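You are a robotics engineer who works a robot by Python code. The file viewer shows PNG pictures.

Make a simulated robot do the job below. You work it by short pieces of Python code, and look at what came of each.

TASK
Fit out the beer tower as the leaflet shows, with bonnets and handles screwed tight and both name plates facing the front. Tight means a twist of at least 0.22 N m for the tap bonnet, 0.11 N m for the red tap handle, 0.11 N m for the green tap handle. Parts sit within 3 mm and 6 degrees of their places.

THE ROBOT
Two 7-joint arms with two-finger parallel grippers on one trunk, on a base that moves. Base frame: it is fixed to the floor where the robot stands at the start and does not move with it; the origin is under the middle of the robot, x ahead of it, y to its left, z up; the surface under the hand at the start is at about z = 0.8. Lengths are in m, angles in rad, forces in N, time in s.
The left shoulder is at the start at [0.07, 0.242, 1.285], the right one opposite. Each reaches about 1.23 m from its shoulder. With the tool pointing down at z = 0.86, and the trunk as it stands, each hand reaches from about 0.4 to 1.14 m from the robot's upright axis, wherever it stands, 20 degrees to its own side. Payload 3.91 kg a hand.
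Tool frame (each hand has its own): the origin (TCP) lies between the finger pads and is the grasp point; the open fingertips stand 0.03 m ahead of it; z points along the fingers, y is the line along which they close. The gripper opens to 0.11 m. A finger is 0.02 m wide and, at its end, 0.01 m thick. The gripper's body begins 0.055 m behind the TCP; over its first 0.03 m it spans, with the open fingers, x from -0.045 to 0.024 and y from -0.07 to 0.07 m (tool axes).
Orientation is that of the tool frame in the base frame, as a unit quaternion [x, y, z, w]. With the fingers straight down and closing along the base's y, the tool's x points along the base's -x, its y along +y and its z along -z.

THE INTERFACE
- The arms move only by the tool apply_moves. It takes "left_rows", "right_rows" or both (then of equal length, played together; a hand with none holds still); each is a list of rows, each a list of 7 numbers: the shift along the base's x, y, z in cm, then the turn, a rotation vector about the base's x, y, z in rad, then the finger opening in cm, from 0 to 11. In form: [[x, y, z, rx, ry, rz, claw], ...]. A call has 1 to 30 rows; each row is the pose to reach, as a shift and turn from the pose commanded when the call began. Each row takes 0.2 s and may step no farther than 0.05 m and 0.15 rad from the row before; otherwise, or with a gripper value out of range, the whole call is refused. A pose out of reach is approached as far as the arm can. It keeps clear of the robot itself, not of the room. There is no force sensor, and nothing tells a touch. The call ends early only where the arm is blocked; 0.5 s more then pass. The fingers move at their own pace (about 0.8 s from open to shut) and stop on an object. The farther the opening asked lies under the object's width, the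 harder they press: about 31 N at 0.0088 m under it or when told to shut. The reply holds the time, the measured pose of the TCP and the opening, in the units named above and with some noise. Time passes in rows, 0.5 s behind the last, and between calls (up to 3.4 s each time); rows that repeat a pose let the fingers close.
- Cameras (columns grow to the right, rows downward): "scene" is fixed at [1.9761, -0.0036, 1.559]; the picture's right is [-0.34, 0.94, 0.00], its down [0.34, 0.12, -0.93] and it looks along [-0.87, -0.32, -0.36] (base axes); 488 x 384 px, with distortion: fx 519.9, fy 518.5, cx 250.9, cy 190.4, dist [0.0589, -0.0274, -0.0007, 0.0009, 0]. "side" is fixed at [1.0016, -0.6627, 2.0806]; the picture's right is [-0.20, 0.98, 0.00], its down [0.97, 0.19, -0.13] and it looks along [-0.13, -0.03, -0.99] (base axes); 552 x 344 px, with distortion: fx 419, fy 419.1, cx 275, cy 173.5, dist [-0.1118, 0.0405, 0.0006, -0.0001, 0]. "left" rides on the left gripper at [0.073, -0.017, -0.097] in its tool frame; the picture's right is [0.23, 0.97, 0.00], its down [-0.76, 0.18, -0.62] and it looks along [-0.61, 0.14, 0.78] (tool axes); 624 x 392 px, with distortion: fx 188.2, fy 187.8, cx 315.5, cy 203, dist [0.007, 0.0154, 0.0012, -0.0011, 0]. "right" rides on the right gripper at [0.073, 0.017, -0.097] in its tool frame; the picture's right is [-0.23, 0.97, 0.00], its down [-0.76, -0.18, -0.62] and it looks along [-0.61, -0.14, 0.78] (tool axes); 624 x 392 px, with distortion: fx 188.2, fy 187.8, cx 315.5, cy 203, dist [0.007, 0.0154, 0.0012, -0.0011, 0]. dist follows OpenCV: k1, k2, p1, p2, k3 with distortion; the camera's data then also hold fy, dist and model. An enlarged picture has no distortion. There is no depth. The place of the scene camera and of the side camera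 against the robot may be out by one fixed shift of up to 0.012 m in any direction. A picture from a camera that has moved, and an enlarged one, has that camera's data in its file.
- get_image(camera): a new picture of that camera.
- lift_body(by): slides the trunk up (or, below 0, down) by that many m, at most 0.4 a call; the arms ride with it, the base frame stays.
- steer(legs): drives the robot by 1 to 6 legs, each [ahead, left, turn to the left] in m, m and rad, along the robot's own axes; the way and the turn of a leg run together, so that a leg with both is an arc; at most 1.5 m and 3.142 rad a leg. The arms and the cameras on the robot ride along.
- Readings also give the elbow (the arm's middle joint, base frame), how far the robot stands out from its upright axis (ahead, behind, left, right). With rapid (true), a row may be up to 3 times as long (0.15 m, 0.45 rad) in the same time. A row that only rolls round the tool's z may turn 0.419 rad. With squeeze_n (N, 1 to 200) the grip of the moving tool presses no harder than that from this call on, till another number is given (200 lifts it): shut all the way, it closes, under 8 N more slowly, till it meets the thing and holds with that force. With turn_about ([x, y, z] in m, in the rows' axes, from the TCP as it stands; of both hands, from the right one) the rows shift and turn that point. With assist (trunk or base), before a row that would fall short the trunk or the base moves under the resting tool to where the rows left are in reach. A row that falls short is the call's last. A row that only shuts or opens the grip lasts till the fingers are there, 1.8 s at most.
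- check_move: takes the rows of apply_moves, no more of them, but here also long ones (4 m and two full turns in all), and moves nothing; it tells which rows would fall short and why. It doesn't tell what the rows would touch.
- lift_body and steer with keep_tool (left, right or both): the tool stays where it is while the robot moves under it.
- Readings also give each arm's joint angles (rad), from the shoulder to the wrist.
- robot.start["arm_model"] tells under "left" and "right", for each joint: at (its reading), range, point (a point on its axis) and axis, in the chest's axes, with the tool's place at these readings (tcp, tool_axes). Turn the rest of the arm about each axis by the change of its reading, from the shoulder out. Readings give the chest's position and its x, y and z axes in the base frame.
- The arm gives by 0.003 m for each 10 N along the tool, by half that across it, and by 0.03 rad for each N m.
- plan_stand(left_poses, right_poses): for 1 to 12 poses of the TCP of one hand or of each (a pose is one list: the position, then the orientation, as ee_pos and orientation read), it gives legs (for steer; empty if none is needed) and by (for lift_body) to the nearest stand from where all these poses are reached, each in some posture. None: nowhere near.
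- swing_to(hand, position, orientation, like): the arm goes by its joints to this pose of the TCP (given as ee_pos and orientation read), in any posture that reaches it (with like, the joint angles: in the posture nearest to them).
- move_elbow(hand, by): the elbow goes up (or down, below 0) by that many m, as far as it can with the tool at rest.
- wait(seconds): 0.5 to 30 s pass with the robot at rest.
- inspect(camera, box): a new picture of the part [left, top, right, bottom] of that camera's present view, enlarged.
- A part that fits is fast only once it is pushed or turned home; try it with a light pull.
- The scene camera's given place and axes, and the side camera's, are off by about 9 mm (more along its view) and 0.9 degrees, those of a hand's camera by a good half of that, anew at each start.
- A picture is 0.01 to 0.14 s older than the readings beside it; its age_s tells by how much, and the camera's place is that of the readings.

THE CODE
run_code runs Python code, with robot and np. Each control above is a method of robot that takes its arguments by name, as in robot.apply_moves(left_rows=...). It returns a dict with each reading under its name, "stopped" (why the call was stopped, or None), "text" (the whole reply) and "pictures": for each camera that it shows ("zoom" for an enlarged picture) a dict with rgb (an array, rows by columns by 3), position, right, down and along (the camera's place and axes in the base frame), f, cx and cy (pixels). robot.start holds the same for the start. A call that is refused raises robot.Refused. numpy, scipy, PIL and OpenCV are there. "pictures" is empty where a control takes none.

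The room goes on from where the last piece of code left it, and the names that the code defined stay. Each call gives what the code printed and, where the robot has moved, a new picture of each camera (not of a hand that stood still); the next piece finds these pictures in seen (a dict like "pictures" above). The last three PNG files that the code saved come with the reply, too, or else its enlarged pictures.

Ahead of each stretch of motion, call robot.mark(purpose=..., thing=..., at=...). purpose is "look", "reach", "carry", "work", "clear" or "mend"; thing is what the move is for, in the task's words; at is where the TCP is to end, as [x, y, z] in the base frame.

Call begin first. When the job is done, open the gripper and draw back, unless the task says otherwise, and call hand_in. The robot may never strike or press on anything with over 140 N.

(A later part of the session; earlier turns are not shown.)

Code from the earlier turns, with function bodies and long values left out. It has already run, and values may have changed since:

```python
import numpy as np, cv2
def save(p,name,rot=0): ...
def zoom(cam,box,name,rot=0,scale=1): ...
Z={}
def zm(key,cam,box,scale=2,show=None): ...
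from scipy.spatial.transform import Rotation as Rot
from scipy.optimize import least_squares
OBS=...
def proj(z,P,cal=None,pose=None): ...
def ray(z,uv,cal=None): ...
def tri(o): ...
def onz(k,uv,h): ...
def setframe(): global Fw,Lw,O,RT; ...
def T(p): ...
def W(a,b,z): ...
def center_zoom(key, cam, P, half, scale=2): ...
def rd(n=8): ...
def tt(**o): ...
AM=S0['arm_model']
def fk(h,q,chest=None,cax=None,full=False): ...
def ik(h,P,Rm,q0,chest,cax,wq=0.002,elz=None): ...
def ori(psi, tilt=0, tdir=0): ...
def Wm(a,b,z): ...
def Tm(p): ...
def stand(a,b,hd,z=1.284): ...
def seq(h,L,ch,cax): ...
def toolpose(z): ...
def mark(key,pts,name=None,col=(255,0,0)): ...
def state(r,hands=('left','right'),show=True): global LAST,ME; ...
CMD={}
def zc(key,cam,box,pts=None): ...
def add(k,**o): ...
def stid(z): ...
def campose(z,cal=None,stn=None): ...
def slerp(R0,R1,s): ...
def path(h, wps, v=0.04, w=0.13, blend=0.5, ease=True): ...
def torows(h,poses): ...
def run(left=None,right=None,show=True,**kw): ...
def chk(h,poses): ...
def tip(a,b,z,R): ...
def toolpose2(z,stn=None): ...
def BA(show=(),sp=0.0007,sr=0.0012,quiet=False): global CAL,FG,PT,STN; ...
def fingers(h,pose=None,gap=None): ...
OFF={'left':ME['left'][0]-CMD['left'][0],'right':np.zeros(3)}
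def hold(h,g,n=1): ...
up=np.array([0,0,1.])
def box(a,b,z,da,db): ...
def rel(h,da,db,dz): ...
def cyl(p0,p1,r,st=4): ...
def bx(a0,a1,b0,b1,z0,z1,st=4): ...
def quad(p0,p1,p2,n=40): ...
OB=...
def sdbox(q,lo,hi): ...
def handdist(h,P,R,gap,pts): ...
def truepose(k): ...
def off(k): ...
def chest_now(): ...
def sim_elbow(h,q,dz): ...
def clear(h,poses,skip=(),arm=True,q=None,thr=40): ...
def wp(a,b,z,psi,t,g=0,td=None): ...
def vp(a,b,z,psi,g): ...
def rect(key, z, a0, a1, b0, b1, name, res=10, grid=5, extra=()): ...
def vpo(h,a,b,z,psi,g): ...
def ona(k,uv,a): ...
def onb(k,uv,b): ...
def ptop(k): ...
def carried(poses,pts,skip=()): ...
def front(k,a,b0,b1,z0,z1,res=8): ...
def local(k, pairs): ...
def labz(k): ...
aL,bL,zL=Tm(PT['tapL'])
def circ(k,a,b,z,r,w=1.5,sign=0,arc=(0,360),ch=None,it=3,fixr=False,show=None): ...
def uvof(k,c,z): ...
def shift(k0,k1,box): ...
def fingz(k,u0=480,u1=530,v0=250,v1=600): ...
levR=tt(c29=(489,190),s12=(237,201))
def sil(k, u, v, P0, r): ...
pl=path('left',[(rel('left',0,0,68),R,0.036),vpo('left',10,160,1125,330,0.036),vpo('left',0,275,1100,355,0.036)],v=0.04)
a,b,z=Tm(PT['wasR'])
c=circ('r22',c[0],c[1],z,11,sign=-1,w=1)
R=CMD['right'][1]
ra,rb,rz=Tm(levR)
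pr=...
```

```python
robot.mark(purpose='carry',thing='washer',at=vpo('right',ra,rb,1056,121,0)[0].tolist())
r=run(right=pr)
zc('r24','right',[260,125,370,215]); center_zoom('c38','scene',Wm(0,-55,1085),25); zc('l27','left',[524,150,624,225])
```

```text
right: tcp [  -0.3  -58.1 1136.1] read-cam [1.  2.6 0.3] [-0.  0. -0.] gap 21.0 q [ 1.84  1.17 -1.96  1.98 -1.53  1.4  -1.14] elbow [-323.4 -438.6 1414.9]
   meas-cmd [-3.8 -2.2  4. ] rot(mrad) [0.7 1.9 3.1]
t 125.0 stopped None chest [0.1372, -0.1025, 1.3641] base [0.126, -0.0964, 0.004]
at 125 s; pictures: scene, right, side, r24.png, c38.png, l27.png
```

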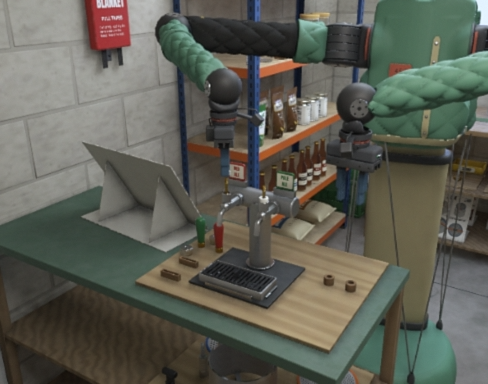

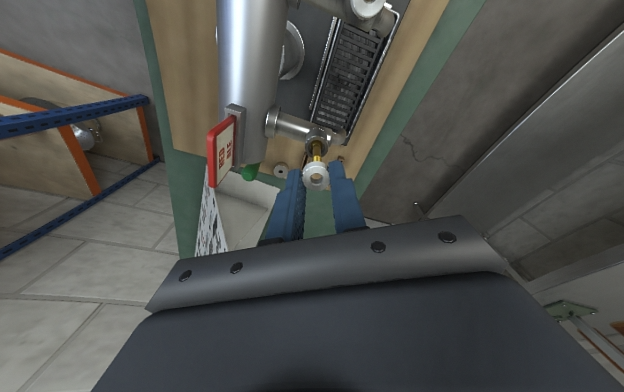

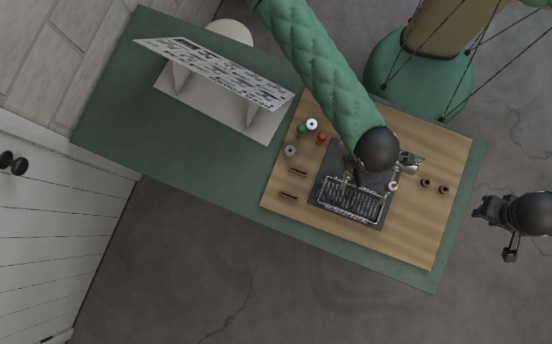

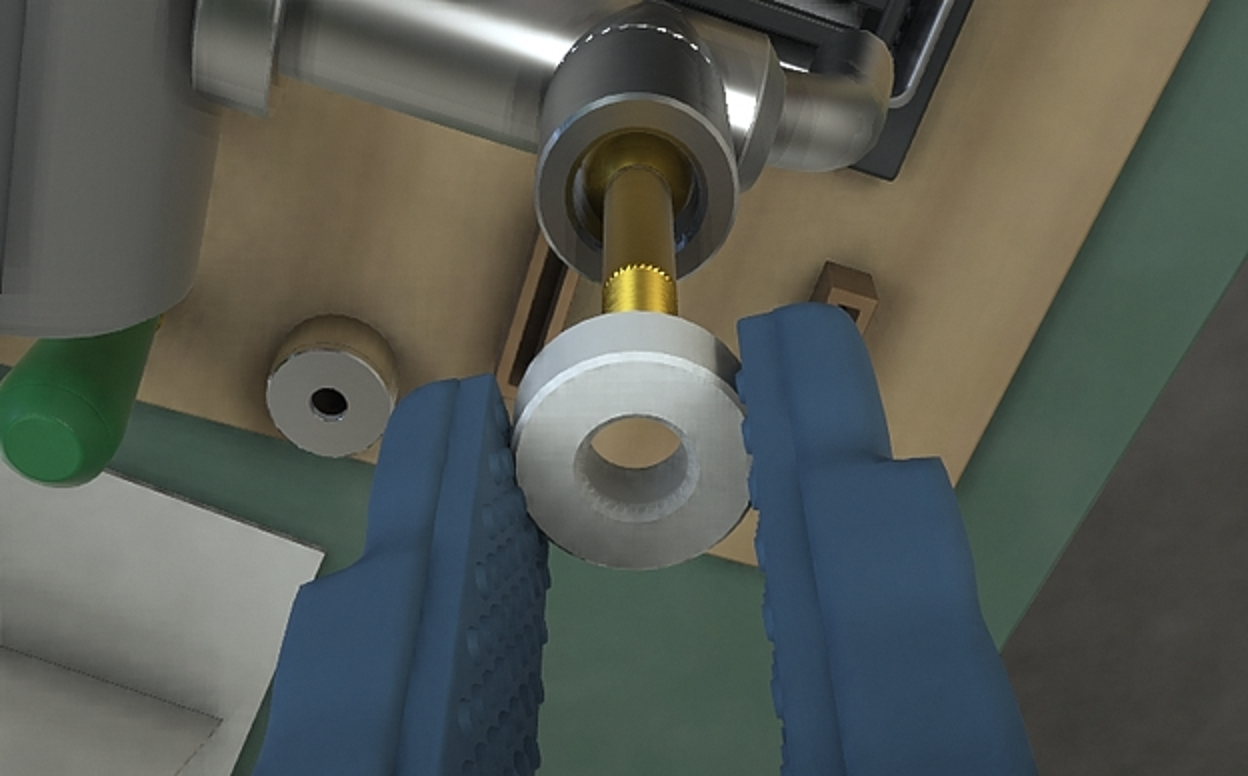

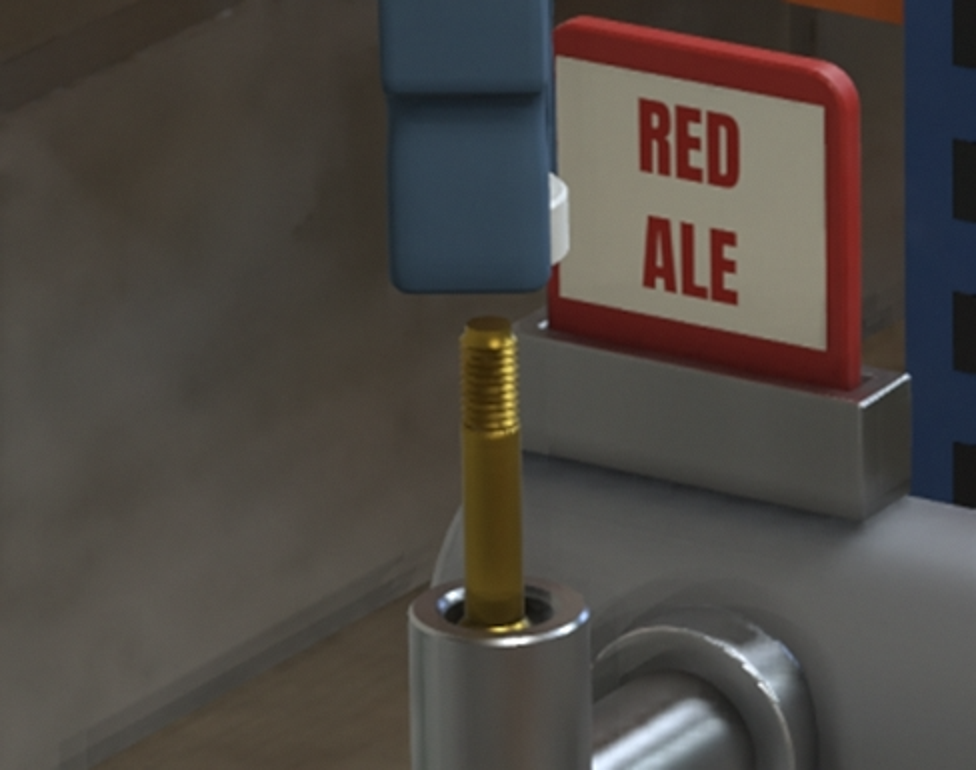

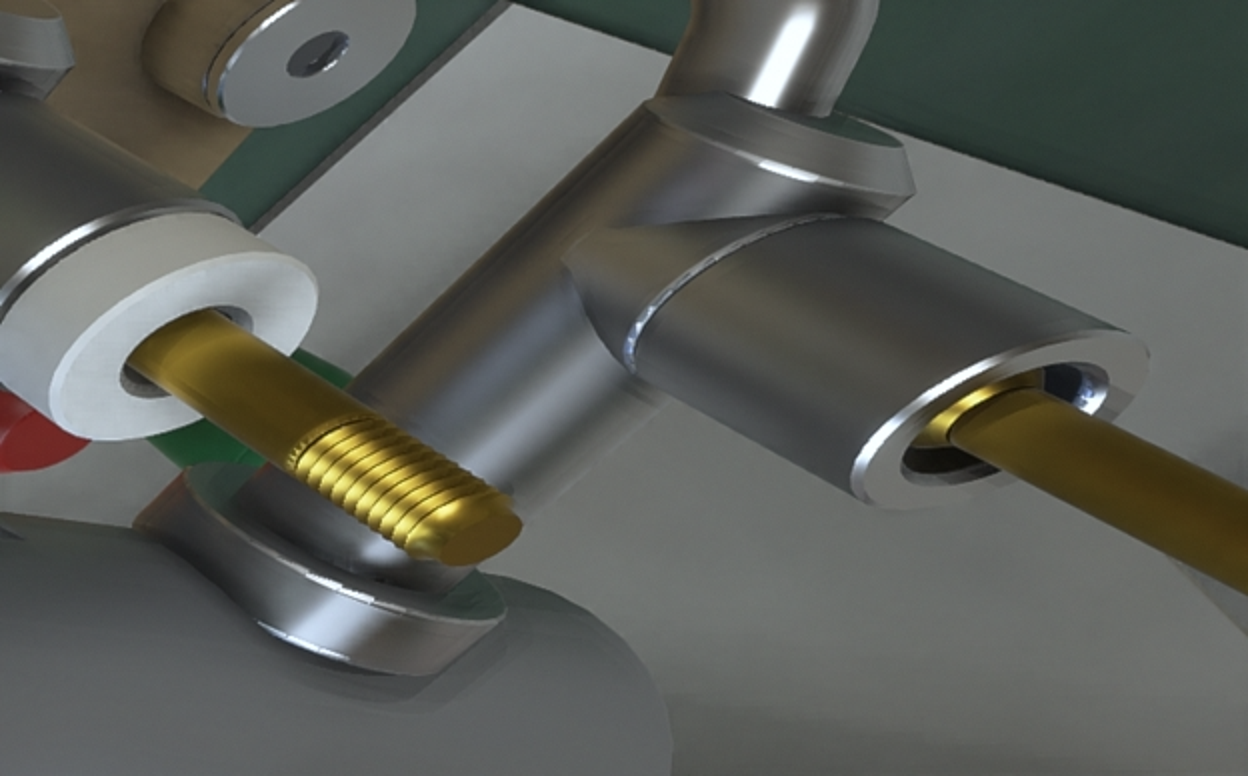

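```python
aR,bR,zR=Tm(PT['tapR'])
c=circ('r24',*Tm(onz('r24',(637,195),zR/1000)),8.3,sign=1,w=1,show='a.png'); 
local('r24',[('tapR',uvof('r24',c,zR)),('bon2',(330,402)),('hgrn',(42,449)),('pFR',(893,181))]); off('r24')
uv=sil('c38',570,192,levR,-11.5); print(uv,proj(Z['c38'],levR))
pw=tt(r24=(636,467),c38=uv)
c=circ('r24',*Tm(pw),5.5,sign=1,w=.6); print(Tm(levR),proj(Z['r24'],Wm(ra,rb,1080)))
```

```text
r24 circle [ -0.71 -56.42   8.49] inliers 0.8
local [ 0.4 -0.9 -0.7  1.2  0.1 -0.2] res [ 0.1  0.8 -0.3  0.9  0.  -0.7  0.2 -2. ]
right true tcp [  -0.3  -56.8 1136. ] true-cmd [-3.8 -0.8  3.9] rot [1.9 2.3 3.3]
(np.float64(483.3944003957355), 192) [490.2821 323.4617]
[  -0.7  -56.2 1111.5] {'r24': [-0.0, -1.0], 'c38': [-1.0, -0.0]}
r24 circle [ -1.12 -55.79   4.9 ] inliers 0.65
[  -0.6  -55.4 1093.1] [637.9789 303.961 ]
at 125 s; pictures: a.png
```

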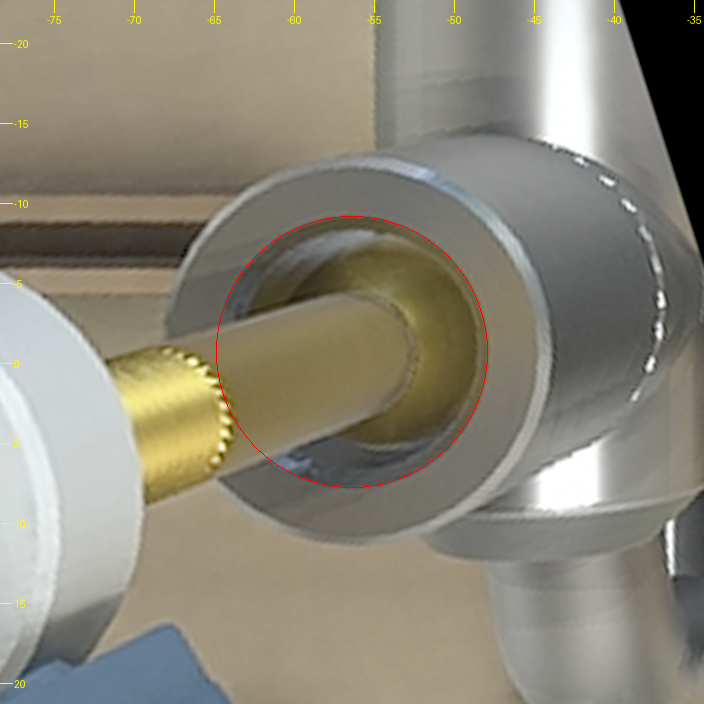

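```python
R=CMD['right'][1]
r=run(right=[(rel('right',0.3,0.8,z),R,0.01) for z in(-2,-6,-10,-14,-18)])
zc('r25','right',[260,125,370,215])
```

```text
right: tcp [  -0.3  -56.2 1117. ] read-cam [1.  1.9 0.4] [-1. -1. -1.] gap 21.0 q [ 1.81  1.16 -1.96  1.97 -1.55  1.37 -1.14] elbow [-321.  -437.7 1411.9]
   meas-cmd [-4.1 -1.   3. ] rot(mrad) [3.9 3.9 3.8]
t 126.3 stopped None chest [0.1372, -0.1025, 1.3641] base [0.126, -0.0964, 0.004]
at 126 s; pictures: scene, right, side, r25.png
```

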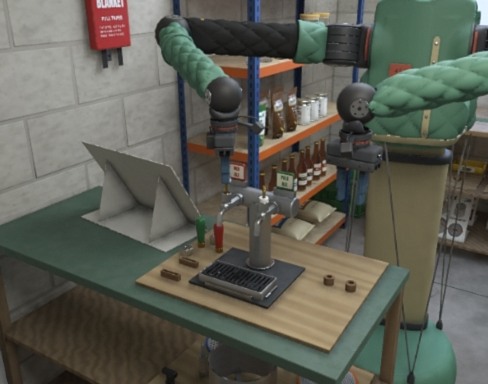

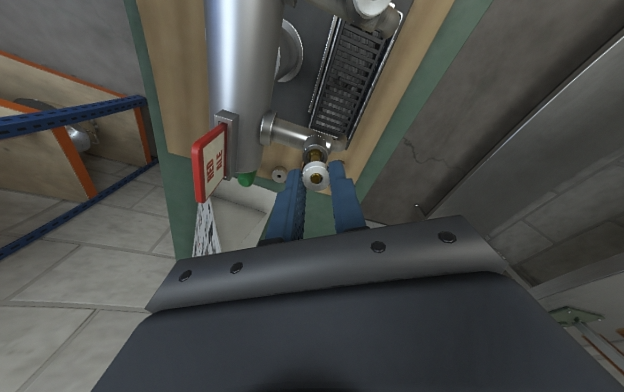

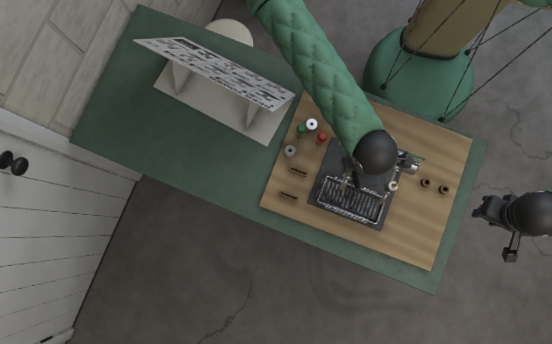

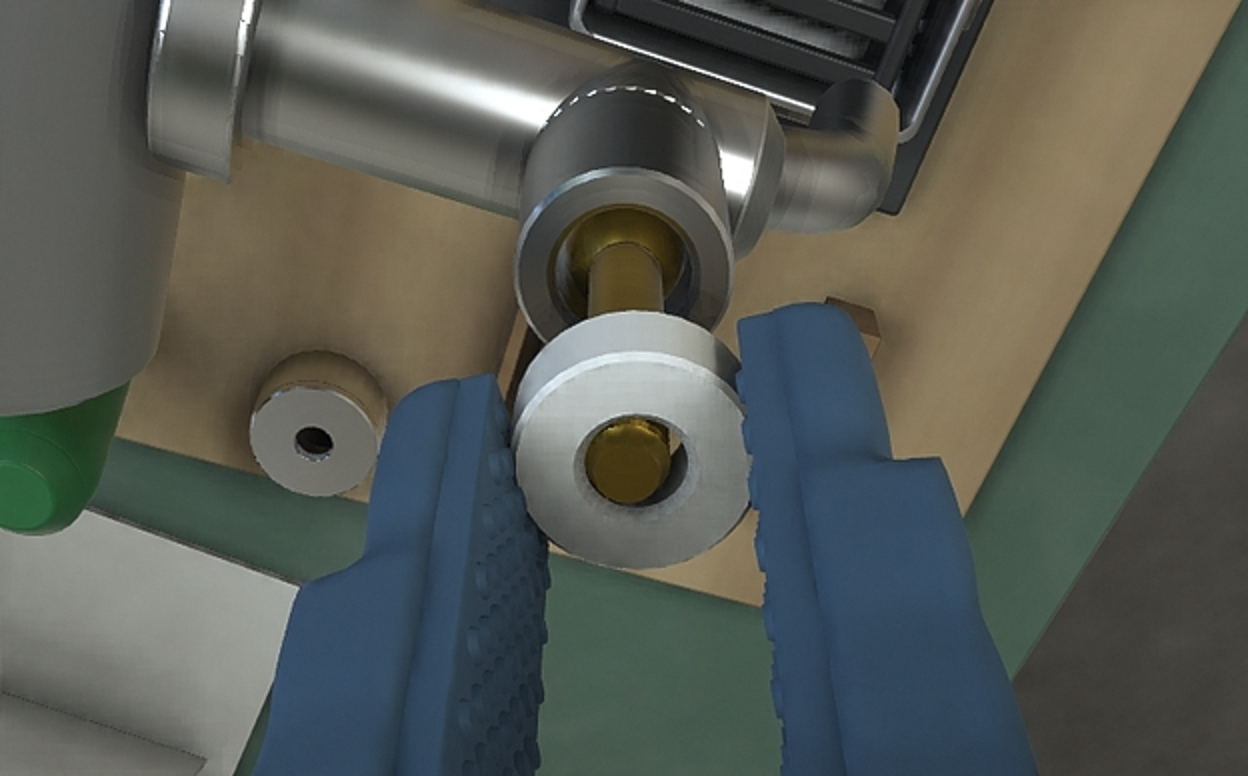

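```python
r=run(right=[(rel('right',-0.6,-0.35,z),R,0.01) for z in(-4,-12,-20,-27,-31,-32)])
center_zoom('c39','scene',Wm(0,-55,1065),25)
OB['levR']=np.r_[cyl((aR,bR,1052),(aR,bR,1094),4),cyl((aR,bR,1052),(aR,bR,1062),12)]
OB['bon1']=cyl((-137.3,-190.4,809),(-137.3,-190.4,832),17.5); OB['bon2']=cyl((-36,-223.7,809),(-36,-223.7,832),17.5)
print([Tm(onz('l15',u,0.811)) for u in((1078,43),(1114,405))],[Tm(onz('r24',u,0.811)) for u in((324,552),)])
ch,cax=chest_now(); q0=np.array(LAST['right_joint angles'])
def test(name,a,b,z,psi,g,skip,dzs=(0,0.06,0.12,0.2),tilt=0,td=0):
    P,Rm,_=wp(a,b,z,psi,tilt,g,td); q=q0.copy(); q[6]=np.clip(-1.14+np.radians(121-psi),-2.9,2.9); q=ik('right',P,Rm,q,ch,cax)[0]
    for dz in dzs:
        q2=sim_elbow('right',q,dz) if dz else q; print(name,dz,end=' '); clear('right',[(P,Rm,g)],skip=skip,q=q2,thr=25)
test('bon2',-36,-223.7,815,90,0.045,('bon2',))
test('bon1',-137.3,-190.4,822,180,0.045,('bon1',))
test('hgrn',-96.4,-213.4,875,180,0.04,('hgrn',))
test('hred',-95.7,-148.4,875,180,0.04,('hred',))
```

```text
right: tcp [  -0.2  -55.3 1085.4] read-cam [-0.2  1.9  0.6] [ 0.  1. -2.] gap 21.0 q [ 1.78  1.15 -1.98  1.97 -1.59  1.32 -1.13] elbow [-312.5 -435.2 1401.7]
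   meas-cmd [-3.4  0.2  3.3] rot(mrad) [1.8 0.4 3.2]
t 127.7 stopped None chest [0.1371, -0.1029, 1.3662] base [0.126, -0.0964, 0.004]
[array([ -26.2, -291.8,  811. ]), array([-208.6, -268. ,  811. ])] [array([ -27.7, -289. ,  811. ])]
bon2 0 right 1 {'leaflet': (-22.7, 'forearm', 0), 'hgrn': (-4.0, 'body', 0), 'standG': (11.5, 'finger', 0)}
   q min [ 1.5   1.26 -2.15  1.77 -1.74  0.95 -0.82] max [ 1.5   1.26 -2.15  1.77 -1.74  0.95 -0.82] end elbow [-356. -470. 1331.]
bon2 0.06 right 1 {'leaflet': (-18.8, 'forearm', 0), 'hgrn': (-4.0, 'body', 0), 'standG': (11.5, 'finger', 0)}
   q min [ 1.79  1.16 -2.54  1.77 -1.64  0.8  -0.8 ] max [ 1.79  1.16 -2.54  1.77 -1.64  0.8  -0.8 ] end elbow [-318. -446. 1384.]
bon2 0.12 right 1 {'leaflet': (-18.8, 'forearm', 0), 'hgrn': (-4.0, 'body', 0), 'standG': (11.5, 'finger', 0)}
   q min [ 1.79  1.16 -2.54  1.77 -1.64  0.8  -0.8 ] max [ 1.79  1.16 -2.54  1.77 -1.64  0.8  -0.8 ] end elbow [-318. -446. 1384.]
bon2 0.2 right 1 {'leaflet': (-18.8, 'forearm', 0), 'hgrn': (-4.0, 'body', 0), 'standG': (11.5, 'finger', 0)}
   q min [ 1.79  1.16 -2.54  1.77 -1.64  0.8  -0.8 ] max [ 1.79  1.16 -2.54  1.77 -1.64  0.8  -0.8 ] end elbow [-318. -446. 1384.]
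bon1 0 right 1 {'leaflet': (24.1, 'body', 0), 'hred': (3.8, 'body', 0), 'hgrn': (3.0, 'block', 0)}
   q min [ 1.51  1.36 -2.19  2.01 -1.92  0.97 -2.2 ] max [ 1.51  1.36 -2.19  2.01 -1.92  0.97 -2.2 ] end elbow [-405. -496. 1334.]
bon1 0.06 right 1 {'leaflet': (24.1, 'body', 0), 'hred': (3.8, 'body', 0), 'hgrn': (3.0, 'block', 0)}
   q min [ 1.79  1.29 -2.54  2.01 -1.88  0.87 -2.16] max [ 1.79  1.29 -2.54  2.01 -1.88  0.87 -2.16] end elbow [-376. -482. 1372.]
bon1 0.12 right 1 {'leaflet': (24.1, 'body', 0), 'hred': (3.8, 'body', 0), 'hgrn': (3.0, 'block', 0)}
   q min [ 1.79  1.29 -2.54  2.01 -1.88  0.87 -2.16] max [ 1.79  1.29 -2.54  2.01 -1.88  0.87 -2.16] end elbow [-376. -482. 1372.]
bon1 0.2 right 1 {'leaflet': (24.1, 'body', 0), 'hred': (3.8, 'body', 0), 'hgrn': (3.0, 'block', 0)}
   q min [ 1.79  1.29 -2.54  2.01 -1.88  0.87 -2.16] max [ 1.79  1.29 -2.54  2.01 -1.88  0.87 -2.16] end elbow [-376. -482. 1372.]
hgrn 0 right 1 {'leaflet': (5.5, 'body', 0), 'hred': (14.9, 'finger', 0)}
   q min [ 1.59  1.39 -2.15  1.97 -1.81  1.06 -2.33] max [ 1.59  1.39 -2.15  1.97 -1.81  1.06 -2.33] end elbow [-418. -503. 1346.]
hgrn 0.06 right 1 {'leaflet': (5.5, 'body', 0), 'hred': (14.9, 'finger', 0)}
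   q min [ 1.92  1.33 -2.54  1.97 -1.76  0.96 -2.3 ] max [ 1.92  1.33 -2.54  1.97 -1.76  0.96 -2.3 ] end elbow [-394. -491. 1386.]
hgrn 0.12 right 1 {'leaflet': (5.5, 'body', 0), 'hred': (14.9, 'finger', 0)}
   q min [ 1.92  1.33 -2.54  1.97 -1.76  0.96 -2.3 ] max [ 1.92  1.33 -2.54  1.97 -1.76  0.96 -2.3 ] end elbow [-394. -491. 1386.]
hgrn 0.2 right 1 {'leaflet': (5.5, 'body', 0), 'hred': (14.9, 'finger', 0)}
   q min [ 1.92  1.33 -2.54  1.97 -1.76  0.96 -2.3 ] max [ 1.92  1.33 -2.54  1.97 -1.76  0.96 -2.3 ] end elbow [-394. -491. 1386.]
hred 0 right 1 {'bar': (-18.6, 'body', 0), 'holdR': (3.8, 'forearm', 0), 'hgrn': (15.4, 'finger', 0), 'tapR': (24.4, 'body', 0), 'predT': (-2.0, 'forearm', 0)}
   q min [ 1.57  1.3  -2.14  2.01 -1.83  1.07 -2.18] max [ 1.57  1.3  -2.14  2.01 -1.83  1.07 -2.18] end elbow [-374. -481. 1345.]
hred 0.06 right 1 {'bar': (-18.6, 'body', 0), 'holdR': (3.8, 'forearm', 0), 'hgrn': (15.4, 'finger', 0), 'tapR': (24.4, 'body', 0), 'predT': (-2.0, 'forearm', 0)}
   q min [ 1.89  1.21 -2.54  2.01 -1.78  0.92 -2.14] max [ 1.89  1.21 -2.54  2.01 -1.78  0.92 -2.14] end elbow [-340. -460. 1402.]
hred 0.12 right 1 {'bar': (-18.6, 'body', 0), 'holdR': (3.8, 'forearm', 0), 'hgrn': (15.4, 'finger', 0), 'tapR': (24.4, 'body', 0), 'predT': (-2.0, 'forearm', 0)}
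   q min [ 1.89  1.21 -2.54  2.01 -1.78  0.92 -2.14] max [ 1.89  1.21 -2.54  2.01 -1.78  0.92 -2.14] end elbow [-340. -460. 1402.]
hred 0.2 right 1 {'bar': (-18.6, 'body', 0), 'holdR': (3.8, 'forearm', 0), 'hgrn': (15.4, 'finger', 0), 'tapR': (24.4, 'body', 0), 'predT': (-2.0, 'forearm', 0)}
   q min [ 1.89  1.21 -2.54  2.01 -1.78  0.92 -2.14] max [ 1.89  1.21 -2.54  2.01 -1.78  0.92 -2.14] end elbow [-340. -460. 1402.]
at 128 s; pictures: scene, right, side, c39.png
```

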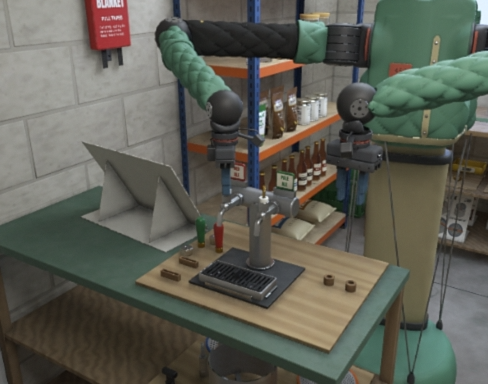

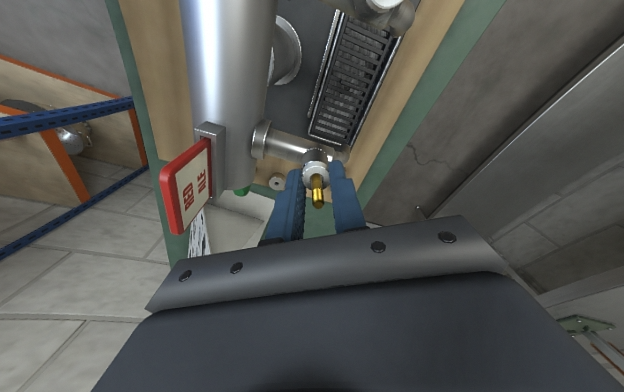

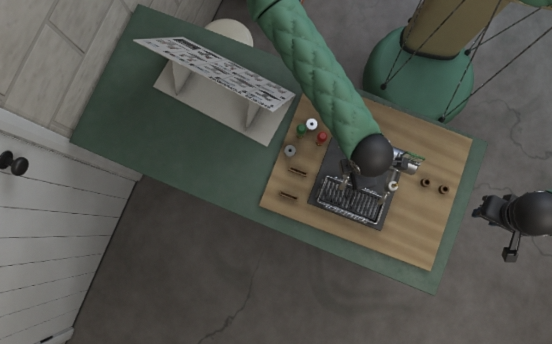

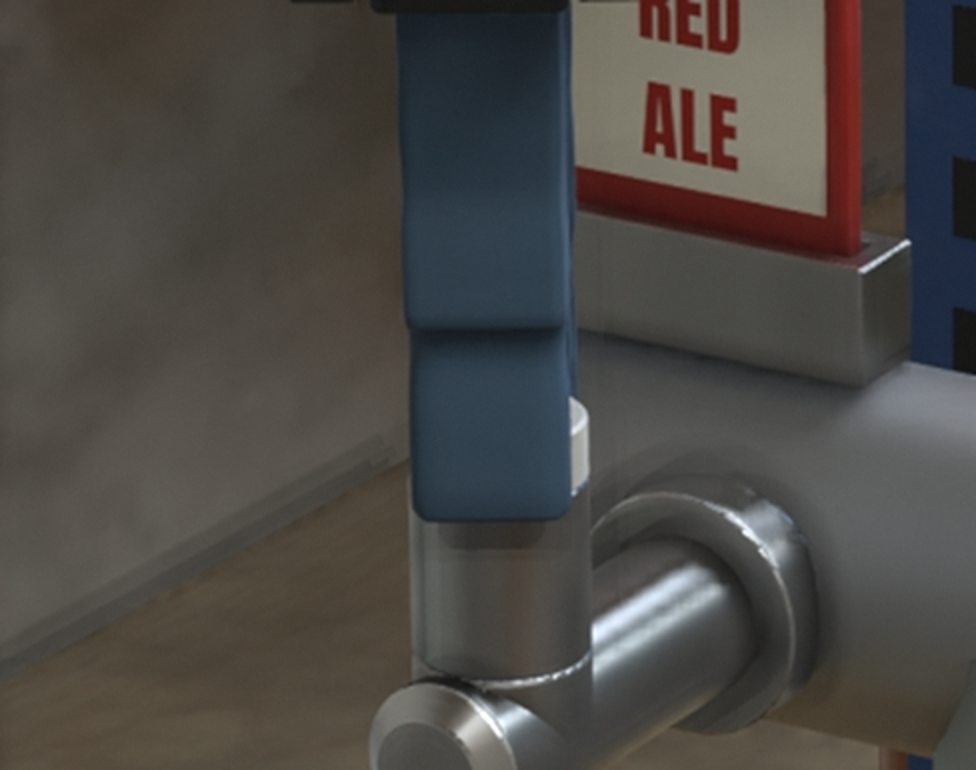

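```python
def ik3(P,Rm,q0,ch,cax,j3=-2.12):
    rg=np.array(AM['right']['range']); rg=rg.copy(); rg[6]=[-9,9]
    def f(q):
        p,R=fk('right',q,ch,cax); return np.r_[(p-P)*10,Rot.from_matrix(R@Rm.T).as_rotvec()*2,(q[2]-j3)*0.5]
    s=least_squares(f,np.clip(q0,rg[:,0]+.04,rg[:,1]-.04),bounds=(rg[:,0]+.03,rg[:,1]-.03)); return s.x,s.cost,fk('right',s.x,ch,cax,True)[2]
G={'bon2':wp(-36,-223.7,815,180,0,.045),'bon1':wp(-137.3,-190.4,820,0,0,.045),'hgrn':wp(-96.4,-213.4,880,180,0,.04),'hred':wp(-95.7,-148.4,880,-90,7,.04,td=-90),'tapR':wp(0,-55,1170,180,0),'tapL':wp(0,55,1170,180,0)}
def fa(pts):
    A,B=T(pts[3])*1000,T(pts[5])*1000; out=[]
    for n in('leaflet','predT','bar'):
        o=OB[n]; t=np.clip((o-A)@(B-A)/((B-A)@(B-A)),0,1); out.append(np.linalg.norm(o-A-t[:,None]*(B-A),axis=1).min()-53)
    return round(min(out))
for da,db,hd,dz in[(0,0,0,0),(0,0,0,.12),(0,150,0,0),(0,250,0,0),(0,200,0,.1),(0,300,0,.1),(0,0,-25,0),(0,0,25,0),(80,200,0,.05),(0,200,-20,0),(0,200,20,0)]:
    c2=ch+RT@np.array([da,db,0])/1000+[0,0,dz]; ca=(Rot.from_euler('z',hd,degrees=True).as_matrix()@np.array(cax).T).T; s=''
    for n,(P,Rm,g) in G.items():
        q=q0.copy(); q[6]={'bon1':1,'hred':2.5}.get(n,-2.2); q,cst,pts=ik3(P,Rm,q,c2,ca); s+=f' {n}:{fa(pts)}(j7 {q[6]:.1f},j4 {q[3]:.1f}{" !" if cst>1e-4 else ""})'
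    print((da,db,hd,dz),s)
```

```text
(0, 0, 0, 0)  bon2:-21(j7 -2.4,j4 1.8) bon1:36(j7 0.9,j4 2.0) hgrn:32(j7 -2.3,j4 2.0) hred:26(j7 2.4,j4 2.0) tapR:240(j7 -2.2,j4 2.0) tapL:252(j7 -2.0,j4 2.0)
(0, 0, 0, 0.12)  bon2:-15(j7 -2.4,j4 1.6) bon1:36(j7 1.0,j4 1.8) hgrn:32(j7 -2.3,j4 1.8) hred:26(j7 2.4,j4 1.9) tapR:240(j7 -2.2,j4 2.0) tapL:257(j7 -2.0,j4 2.0)
(0, 150, 0, 0)  bon2:-5(j7 -2.7,j4 1.6) bon1:36(j7 0.6,j4 1.9) hgrn:32(j7 -2.7,j4 1.8) hred:26(j7 2.1,j4 1.9) tapR:235(j7 -2.4,j4 1.9) tapL:244(j7 -2.3,j4 2.0)
(0, 250, 0, 0)  bon2:5(j7 -3.0,j4 1.4) bon1:36(j7 0.3,j4 1.7) hgrn:32(j7 -2.9,j4 1.7) hred:26(j7 1.8,j4 1.7) tapR:231(j7 -2.6,j4 1.8) tapL:240(j7 -2.4,j4 1.9)
(0, 200, 0, 0.1)  bon2:3(j7 -2.9,j4 1.4) bon1:36(j7 0.5,j4 1.7) hgrn:32(j7 -2.8,j4 1.6) hred:26(j7 1.9,j4 1.7) tapR:240(j7 -2.5,j4 1.8) tapL:253(j7 -2.3,j4 1.9)
(0, 300, 0, 0.1)  bon2:11(j7 -3.2,j4 1.2) bon1:36(j7 0.2,j4 1.5) hgrn:32(j7 -3.0,j4 1.5) hred:26(j7 1.7,j4 1.5) tapR:239(j7 -2.7,j4 1.7) tapL:252(j7 -2.5,j4 1.9)
(0, 0, -25, 0)  bon2:-16(j7 -2.5,j4 1.5) bon1:36(j7 0.8,j4 1.8) hgrn:32(j7 -2.4,j4 1.8) hred:26(j7 2.3,j4 1.8) tapR:240(j7 -2.4,j4 1.7) tapL:257(j7 -2.2,j4 1.7)
(0, 0, 25, 0)  bon2:-17(j7 -2.4,j4 1.9) bon1:36(j7 0.9,j4 2.1) hgrn:32(j7 -2.4,j4 2.1) hred:26(j7 2.3,j4 2.1) tapR:200(j7 -2.2,j4 2.1) tapL:212(j7 -2.0,j4 2.2)
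(80, 200, 0, 0.05)  bon2:-1(j7 -2.8,j4 1.6) bon1:36(j7 0.5,j4 1.9) hgrn:32(j7 -2.7,j4 1.8) hred:26(j7 2.0,j4 1.9) tapR:234(j7 -2.5,j4 2.0) tapL:244(j7 -2.3,j4 2.1)
(0, 200, -20, 0)  bon2:2(j7 -2.9,j4 1.4) bon1:36(j7 0.4,j4 1.7) hgrn:32(j7 -2.8,j4 1.6) hred:26(j7 1.9,j4 1.7) tapR:240(j7 -2.6,j4 1.7) tapL:254(j7 -2.4,j4 1.7)
(0, 200, 20, 0)  bon2:3(j7 -2.9,j4 1.6) bon1:36(j7 0.4,j4 1.8) hgrn:32(j7 -2.9,j4 1.8) hred:26(j7 1.9,j4 1.9) tapR:173(j7 -2.6,j4 2.0 !) tapL:186(j7 -2.4,j4 2.1)
at 128 s; pictures: none, as the robot has not moved
```

```python
def handle_pts(a,b,z0):
    return np.concatenate([cyl((a,b,z0+h),(a,b,z0+h+.1),r,3) for h,r in zip(np.arange(0,96,3.),np.interp(np.arange(0,96,3.),[0,14,78,88,93,95],[10.5,10.5,15.5,15,12,9]))]+[cyl((a,b,z0+95.3),(a,b,z0+95.4),r,3) for r in(3,6,9.5)])
OB['hred']=handle_pts(-95.7,-148.4,809.5); OB['hgrn']=handle_pts(-96.4,-213.4,809.3)
OB['leaflet']=np.r_[quad((-65,-285,1066),(-118,-700,1066),(-209,-266,809),60),quad((-65,-285,1066),(-70,-330,1066),(-209,-266,809),70)]
def score(a,b,z,psi,t,g,skip,lifts=(0,40,80,130)):
    P,Rm,_=wp(a,b,z,psi,abs(t),g,td=psi if t>0 else psi+180); best=(99,'')
    for lf in lifts:
        Pl=P+up*lf/1000
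        for n,o in OB.items():
            if n in skip or np.linalg.norm(o.mean(0)[:2]-[a,b])>330: continue
            d,k=handdist('right',Pl,Rm,g,o)
            if d<best[0]: best=(round(float(d),1),n+'/'+k)
    q=q0.copy(); q[6]=-1.14+np.radians(121-psi); q,cst,pts=ik3(P,Rm,q,ch,cax)
    return best,fa(pts),round(q[6],1)
for name,a,b,z,g,skip,L in[('bon1',-137.3,-190.4,819,.045,('bon1',),[(0,0),(10,0),(20,0),(0,-10),(180,12),(180,20),(195,20),(160,20)]),('bon2',-36,-223.7,817,.045,('bon2',),[(0,15),(0,22),(20,15),(30,20),(180,-15),(180,-22),(200,-15),(210,-20),(225,-18)]),
    ('hgrn',-96.4,-213.4,880,.04,('hgrn','bon1','bon2'),[(180,0),(160,0),(140,0),(120,0),(30,0),(0,0),(-30,0),(210,0)]),('hred',-95.7,-148.4,880,.04,('hred','hgrn','bon1','bon2'),[(-90,4),(-90,7),(-90,10),(-60,10),(-110,8),(180,25),(180,30),(215,15),(225,12),(225,18)])]:
    for psi,t in L: print(name,psi,t,score(a,b,z,psi,t,g,skip))
```

```text
bon1 0 0 ((5.2, 'hgrn/body'), 36, np.float64(0.9))
bon1 10 0 ((1.6, 'hgrn/body'), 36, np.float64(0.8))
bon1 20 0 ((-0.7, 'hgrn/body'), 36, np.float64(0.6))
bon1 0 -10 ((16.6, 'hgrn/finger'), 54, np.float64(1.1))
bon1 180 12 ((9.3, 'hgrn/block'), 59, np.float64(-2.0))
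bon1 180 20 ((17.5, 'hgrn/finger'), 79, np.float64(-1.9))
bon1 195 20 ((10.6, 'hgrn/finger'), 74, np.float64(-2.2))
bon1 160 20 ((12.5, 'hred/finger'), 60, np.float64(-1.5))
bon2 0 15 ((27.6, 'hgrn/block'), -20, np.float64(0.6))
bon2 0 22 ((25.5, 'standG/finger'), -13, np.float64(0.5))
bon2 20 15 ((23.6, 'hgrn/block'), -11, np.float64(0.3))
bon2 30 20 ((23.6, 'hgrn/finger'), -2, np.float64(0.2))
bon2 180 -15 ((28.7, 'standG/finger'), -20, np.float64(-2.6))
bon2 180 -22 ((25.5, 'standG/finger'), -13, np.float64(-2.6))
bon2 200 -15 ((28.7, 'hgrn/finger'), -11, np.float64(-2.8))
bon2 210 -20 ((23.6, 'hgrn/finger'), -2, np.float64(-3.0))
bon2 225 -18 ((16.7, 'hgrn/finger'), 4, np.float64(-3.1))
hgrn 180 0 ((4.3, 'leaflet/body'), 32, np.float64(-2.3))
hgrn 160 0 ((3.1, 'leaflet/body'), 32, np.float64(-2.0))
hgrn 140 0 ((3.4, 'leaflet/body'), 32, np.float64(-1.6))
hgrn 120 0 ((6.4, 'bar/cam'), 32, np.float64(-1.3))
hgrn 30 0 ((4.7, 'leaflet/body'), 32, np.float64(0.3))
hgrn 0 0 ((4.3, 'leaflet/body'), 32, np.float64(0.8))
hgrn -30 0 ((2.3, 'leaflet/body'), 32, np.float64(1.3))
hgrn 210 0 ((4.7, 'leaflet/body'), 32, np.float64(-2.9))
hred -90 4 ((2.5, 'bar/block'), 15, np.float64(2.5))
hred -90 7 ((7.1, 'bar/block'), 26, np.float64(2.4))
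hred -90 10 ((8.1, 'leaflet/cam'), 38, np.float64(2.4))
hred -60 10 ((4.0, 'bar/body'), 31, np.float64(1.8))
hred -110 8 ((7.4, 'bar/block'), 30, np.float64(2.8))
hred 180 25 ((0.1, 'bar/body'), 52, np.float64(-1.8))
hred 180 30 ((6.4, 'bar/finger'), 62, np.float64(-1.7))
hred 215 15 ((10.3, 'bar/body'), 49, np.float64(-2.8))
hred 225 12 ((12.4, 'bar/block'), 42, np.float64(-3.0))
hred 225 18 ((13.5, 'bar/finger'), 60, np.float64(-3.0))
at 128 s; pictures: none, as the robot has not moved
```

```python
OFF['right']=np.array(RT@[-0.003,0.0005,0.002])
robot.mark(purpose='clear',thing='washer',at=rel('right',0,0,70).tolist())
r=run(right=[(rel('right',0,0,0),R,0.036)]*2,show=False)
a,b,z=Tm(PT['bon1'])
pr=path('right',[(rel('right',0,0,72),R,0.036),vpo('right',-30,-150,1135,70,0.046),vpo('right',a,b,1080,15,0.046),vpo('right',a,b,980,0,0.046),vpo('right',a,b,865,0,0.046)],v=0.04,w=0.14)
clear('right',pr); chk('right',pr)
```

```text
right 23 {'bar': (23.9, 'body', 20), 'holdR': (37.1, 'body', 19), 'leaflet': (25.3, 'body', 22), 'hred': (12.5, 'finger', 22), 'hgrn': (11.4, 'finger', 22), 'tapR': (10.3, 'finger', 0), 'predT': (38.6, 'finger', 6), 'levR': (2.9, 'finger', 0), 'bon1': (31.4, 'finger', 22)}
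   q min [ 1.6   1.15 -2.2   1.95 -1.88  1.04 -1.15] max [ 1.89  1.55 -1.95  2.19 -1.52  1.47  0.91] end elbow [-423. -505. 1345.]
23 rows: every row is in reach
at 129 s; pictures: scene, right, side
```

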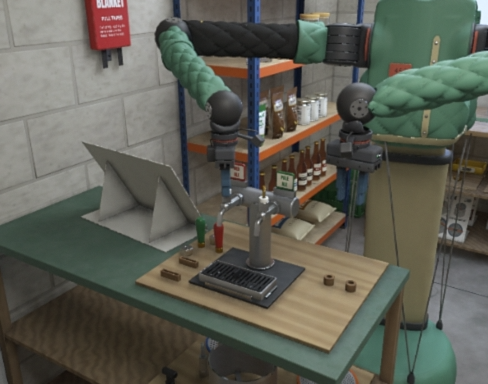

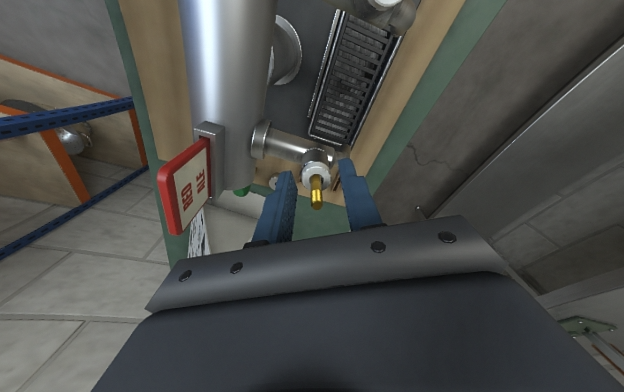

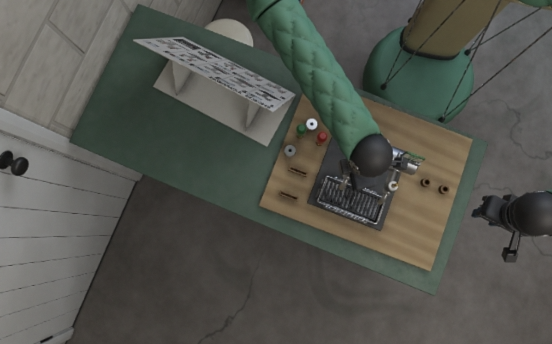

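```python
_clear=clear
def clear(h,poses,**k): return _clear(h,[(P+OFF[h],R,g) for P,R,g in poses],**k)
r=run(right=pr[:2],show=False)
robot.mark(purpose='reach',thing='tap bonnet',at=vpo('right',a,b,821,0,0)[0].tolist())
r=run(right=pr[2:])
zc('r26','right',[130,0,490,230]); zc('r27','right',[260,100,370,190]); center_zoom('c40','scene',Wm(-110,-190,920),55)
z=Z['r26']; print({n:np.round(proj(z,P)).astype(int).tolist() for n,P in PT.items() if 0<proj(z,P)[0]<1248 and 0<proj(z,P)[1]<776})
```

```text
right: tcp [-135.7 -191.7  895.6] read-cam [ 0.5 -0.4  0.2] [-1.  0.  1.] gap 45.9 q [ 1.57  1.42 -2.15  2.07 -1.89  1.06  0.91] elbow [-438.4 -507.2 1342.7]
   meas-cmd [-1.4 -0.8  2.6] rot(mrad) [1.5 0.4 1.1]
t 134.6 stopped None chest [0.136, -0.1032, 1.3641] base [0.126, -0.0964, 0.004]
{'bon1': [640, 534], 'hred': [322, 560], 'hgrn': [730, 469], 'pBR': [396, 529], 'tabF': [488, 766], 'gFL': [244, 732]}
at 135 s; pictures: scene, right, side, r26.png, r27.png, c40.png
```

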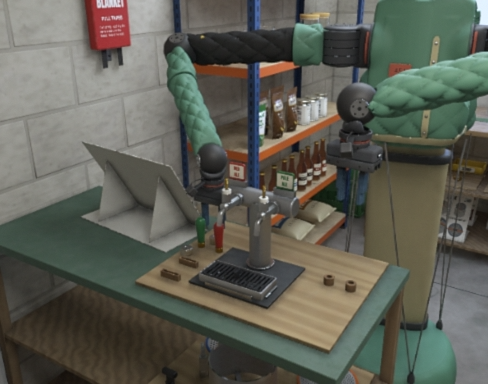

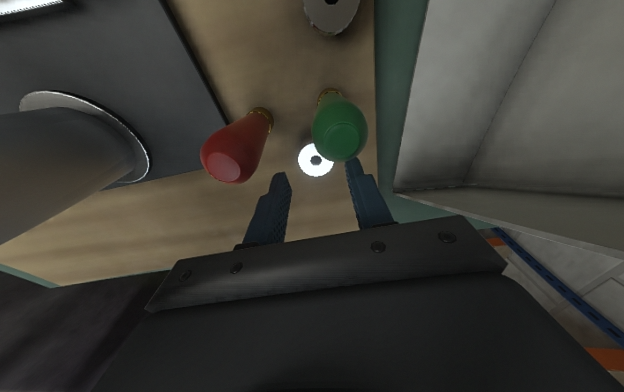

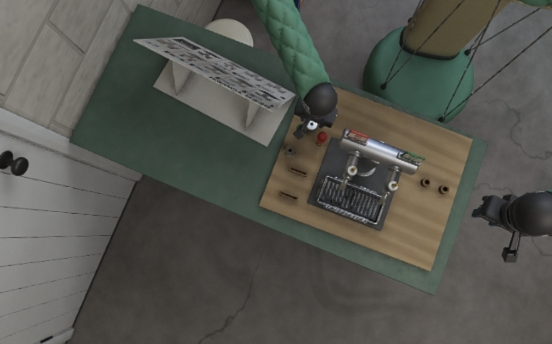

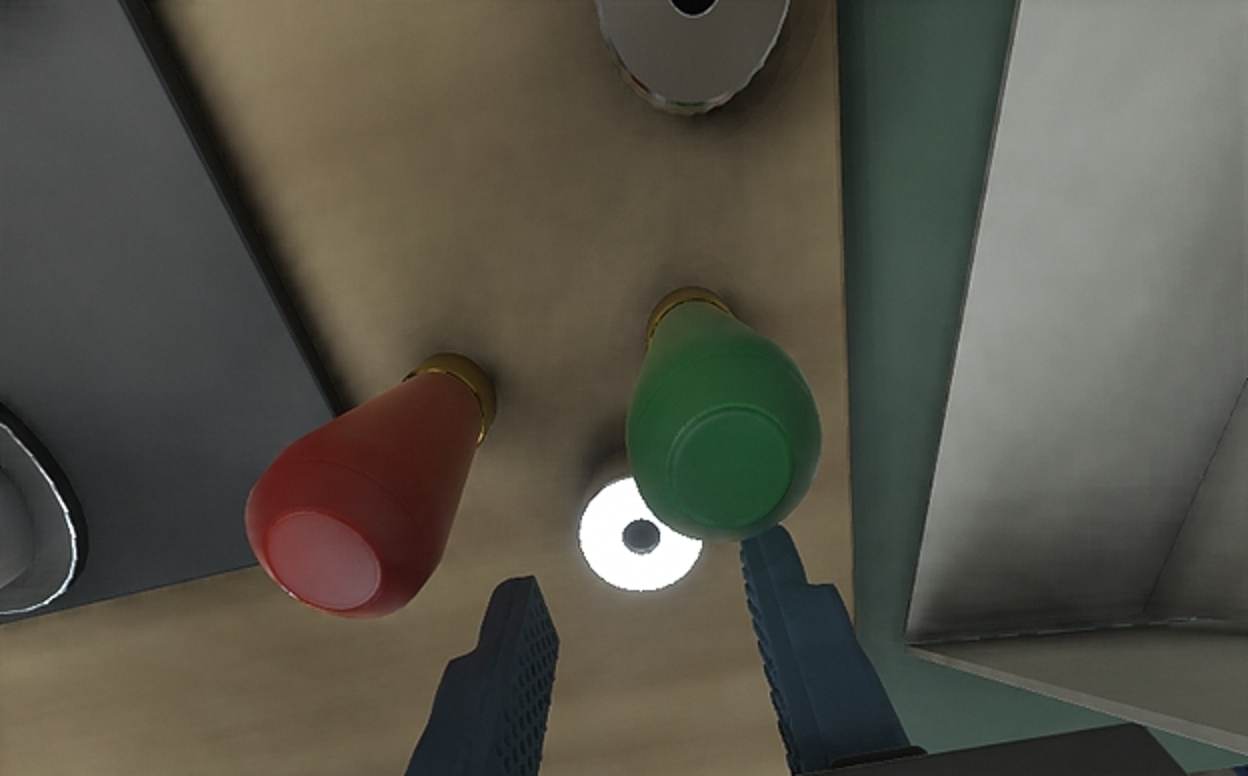

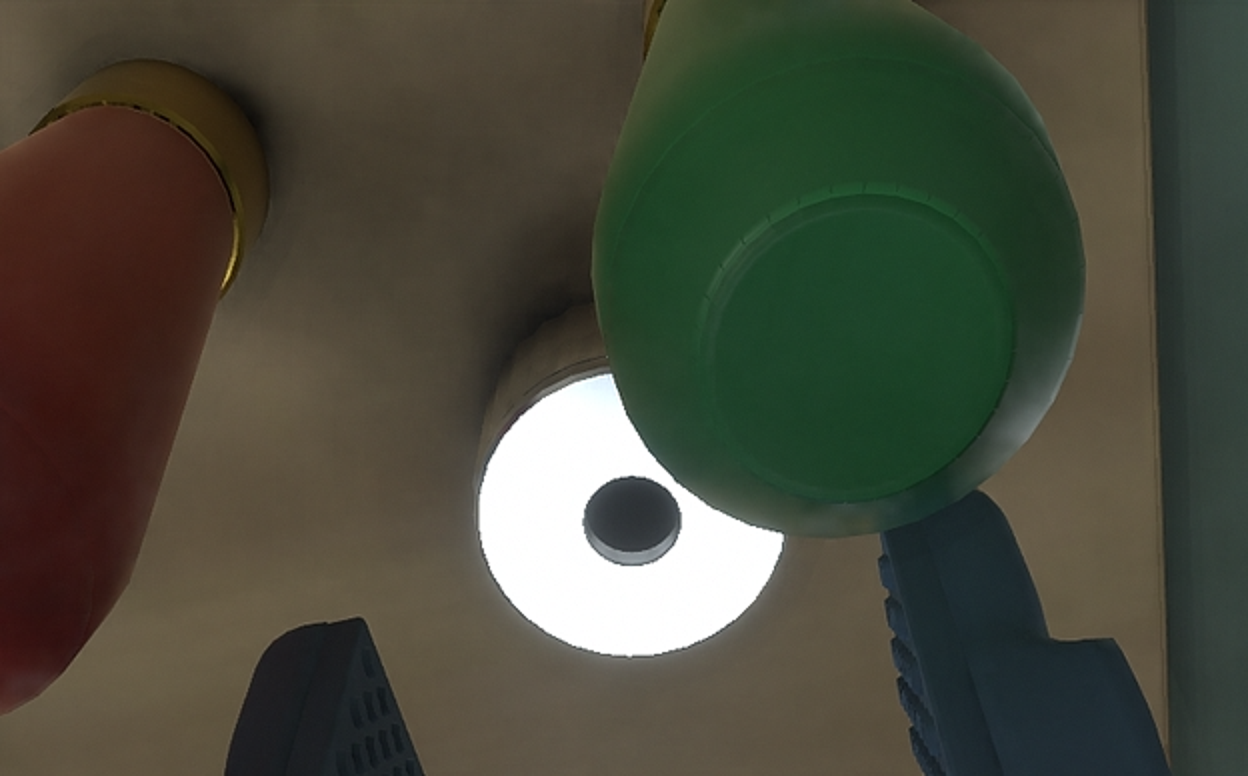

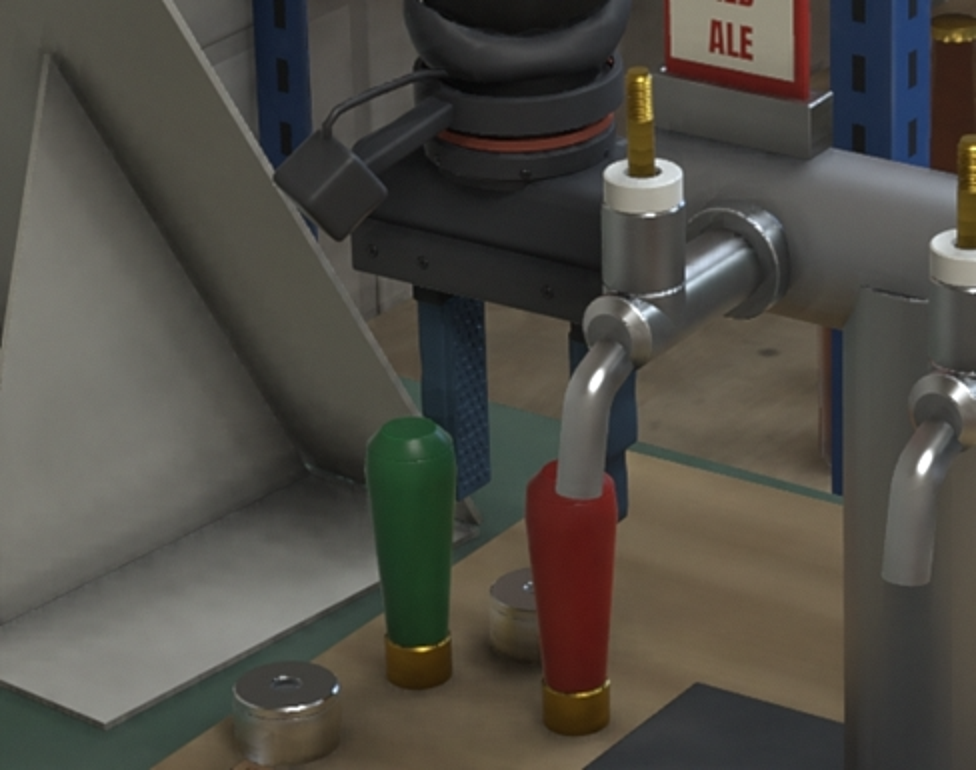

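```python
a,b,z=Tm(PT['bon1'])
c=circ('r27',a,b,z,5,sign=1,w=2); c1=circ('r27',c[0],c[1],z,16,sign=-1,w=2)
ag,bg,zg=Tm(PT['hgrn']); cg=circ('r27',ag,bg,zg,8.5,w=1.5)
add('r27',bon1=uvof('r27',c,z),hgrn=uvof('r27',cg,zg)); add('r26',hred=(324,560))
add('c40',hgrn=(408,429),bon2=(286,681),pBR=(697,683))
OBS['bon1'].pop('r9')
BA(show=('bon1','bon2','hred','hgrn','tapR','tapL'),sp=0.0012,quiet=True); OFF['right']=off('r27')
p,Rt=truepose('r27')
def tb(x0,x1,y0,y1,z): return np.array([p+Rt@np.array([x,y,z])/1000 for x,y in((x0,y0),(x1,y0),(x1,y1),(x0,y1),(x0,y0))])
mark('c40',[tb(-24,24,-60,60,-55),tb(-24,24,-60,60,-100),np.array([Wm(-65,-285,1066),Wm(-209,-266,809)])]+fingers('right',(p,Rt)))
print(Tm(ona('c40',(286,765),-36+17*.87)),Tm(ona('c40',(286,708),-36+17*.87)))
```

```text
r27 circle [-138.25 -190.66    5.42] inliers 1.0
r27 circle [-138.26 -190.66   16.92] inliers 0.76
r27 circle [ -96.96 -214.01    8.79] inliers 0.58
cost 122.1 fing [ 9.5362 55.4486 30.0356]
side [ 1.4 -4.1 -4.6  0.6  0.6 10.5]
scene [ -7.6  -3.1  15.5 -10.3   0.8   2.9]
left [ 0.3  1.  -7.1 -6.1  2.1 -0.3]
right [-1.1  1.  -6.  -2.5 -0.8  5.3]
tapR [  -0.8  -55.  1052.5] {}
tapL [  -0.1   55.2 1052.7] {}
bon1 [-137.5 -190.4  832.7] {}
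bon2 [ -35.9 -223.8  832.4] {}
hred [ -95.6 -148.4  904.8] {}
hgrn [ -96.6 -213.6  904.1] {}
pBR [-125.5 -118.8  818.3] {'r6': [0.0, 4.0]}
pBL [-124.3  119.6  817.3] {'c3': [2.0, 4.0], 'l5': [-1.0, -6.0]}
tool s5 [-0.  4.]
tool s5 [ 3. -4.]
right true tcp [-135.5 -191.3  895.1] true-cmd [-1.2 -0.4  2.1] rot [1.6 0.4 1.3]
[ -21.2 -214.3  811. ] [ -21.2 -213.   832.7]
at 135 s; pictures: c40.png
```

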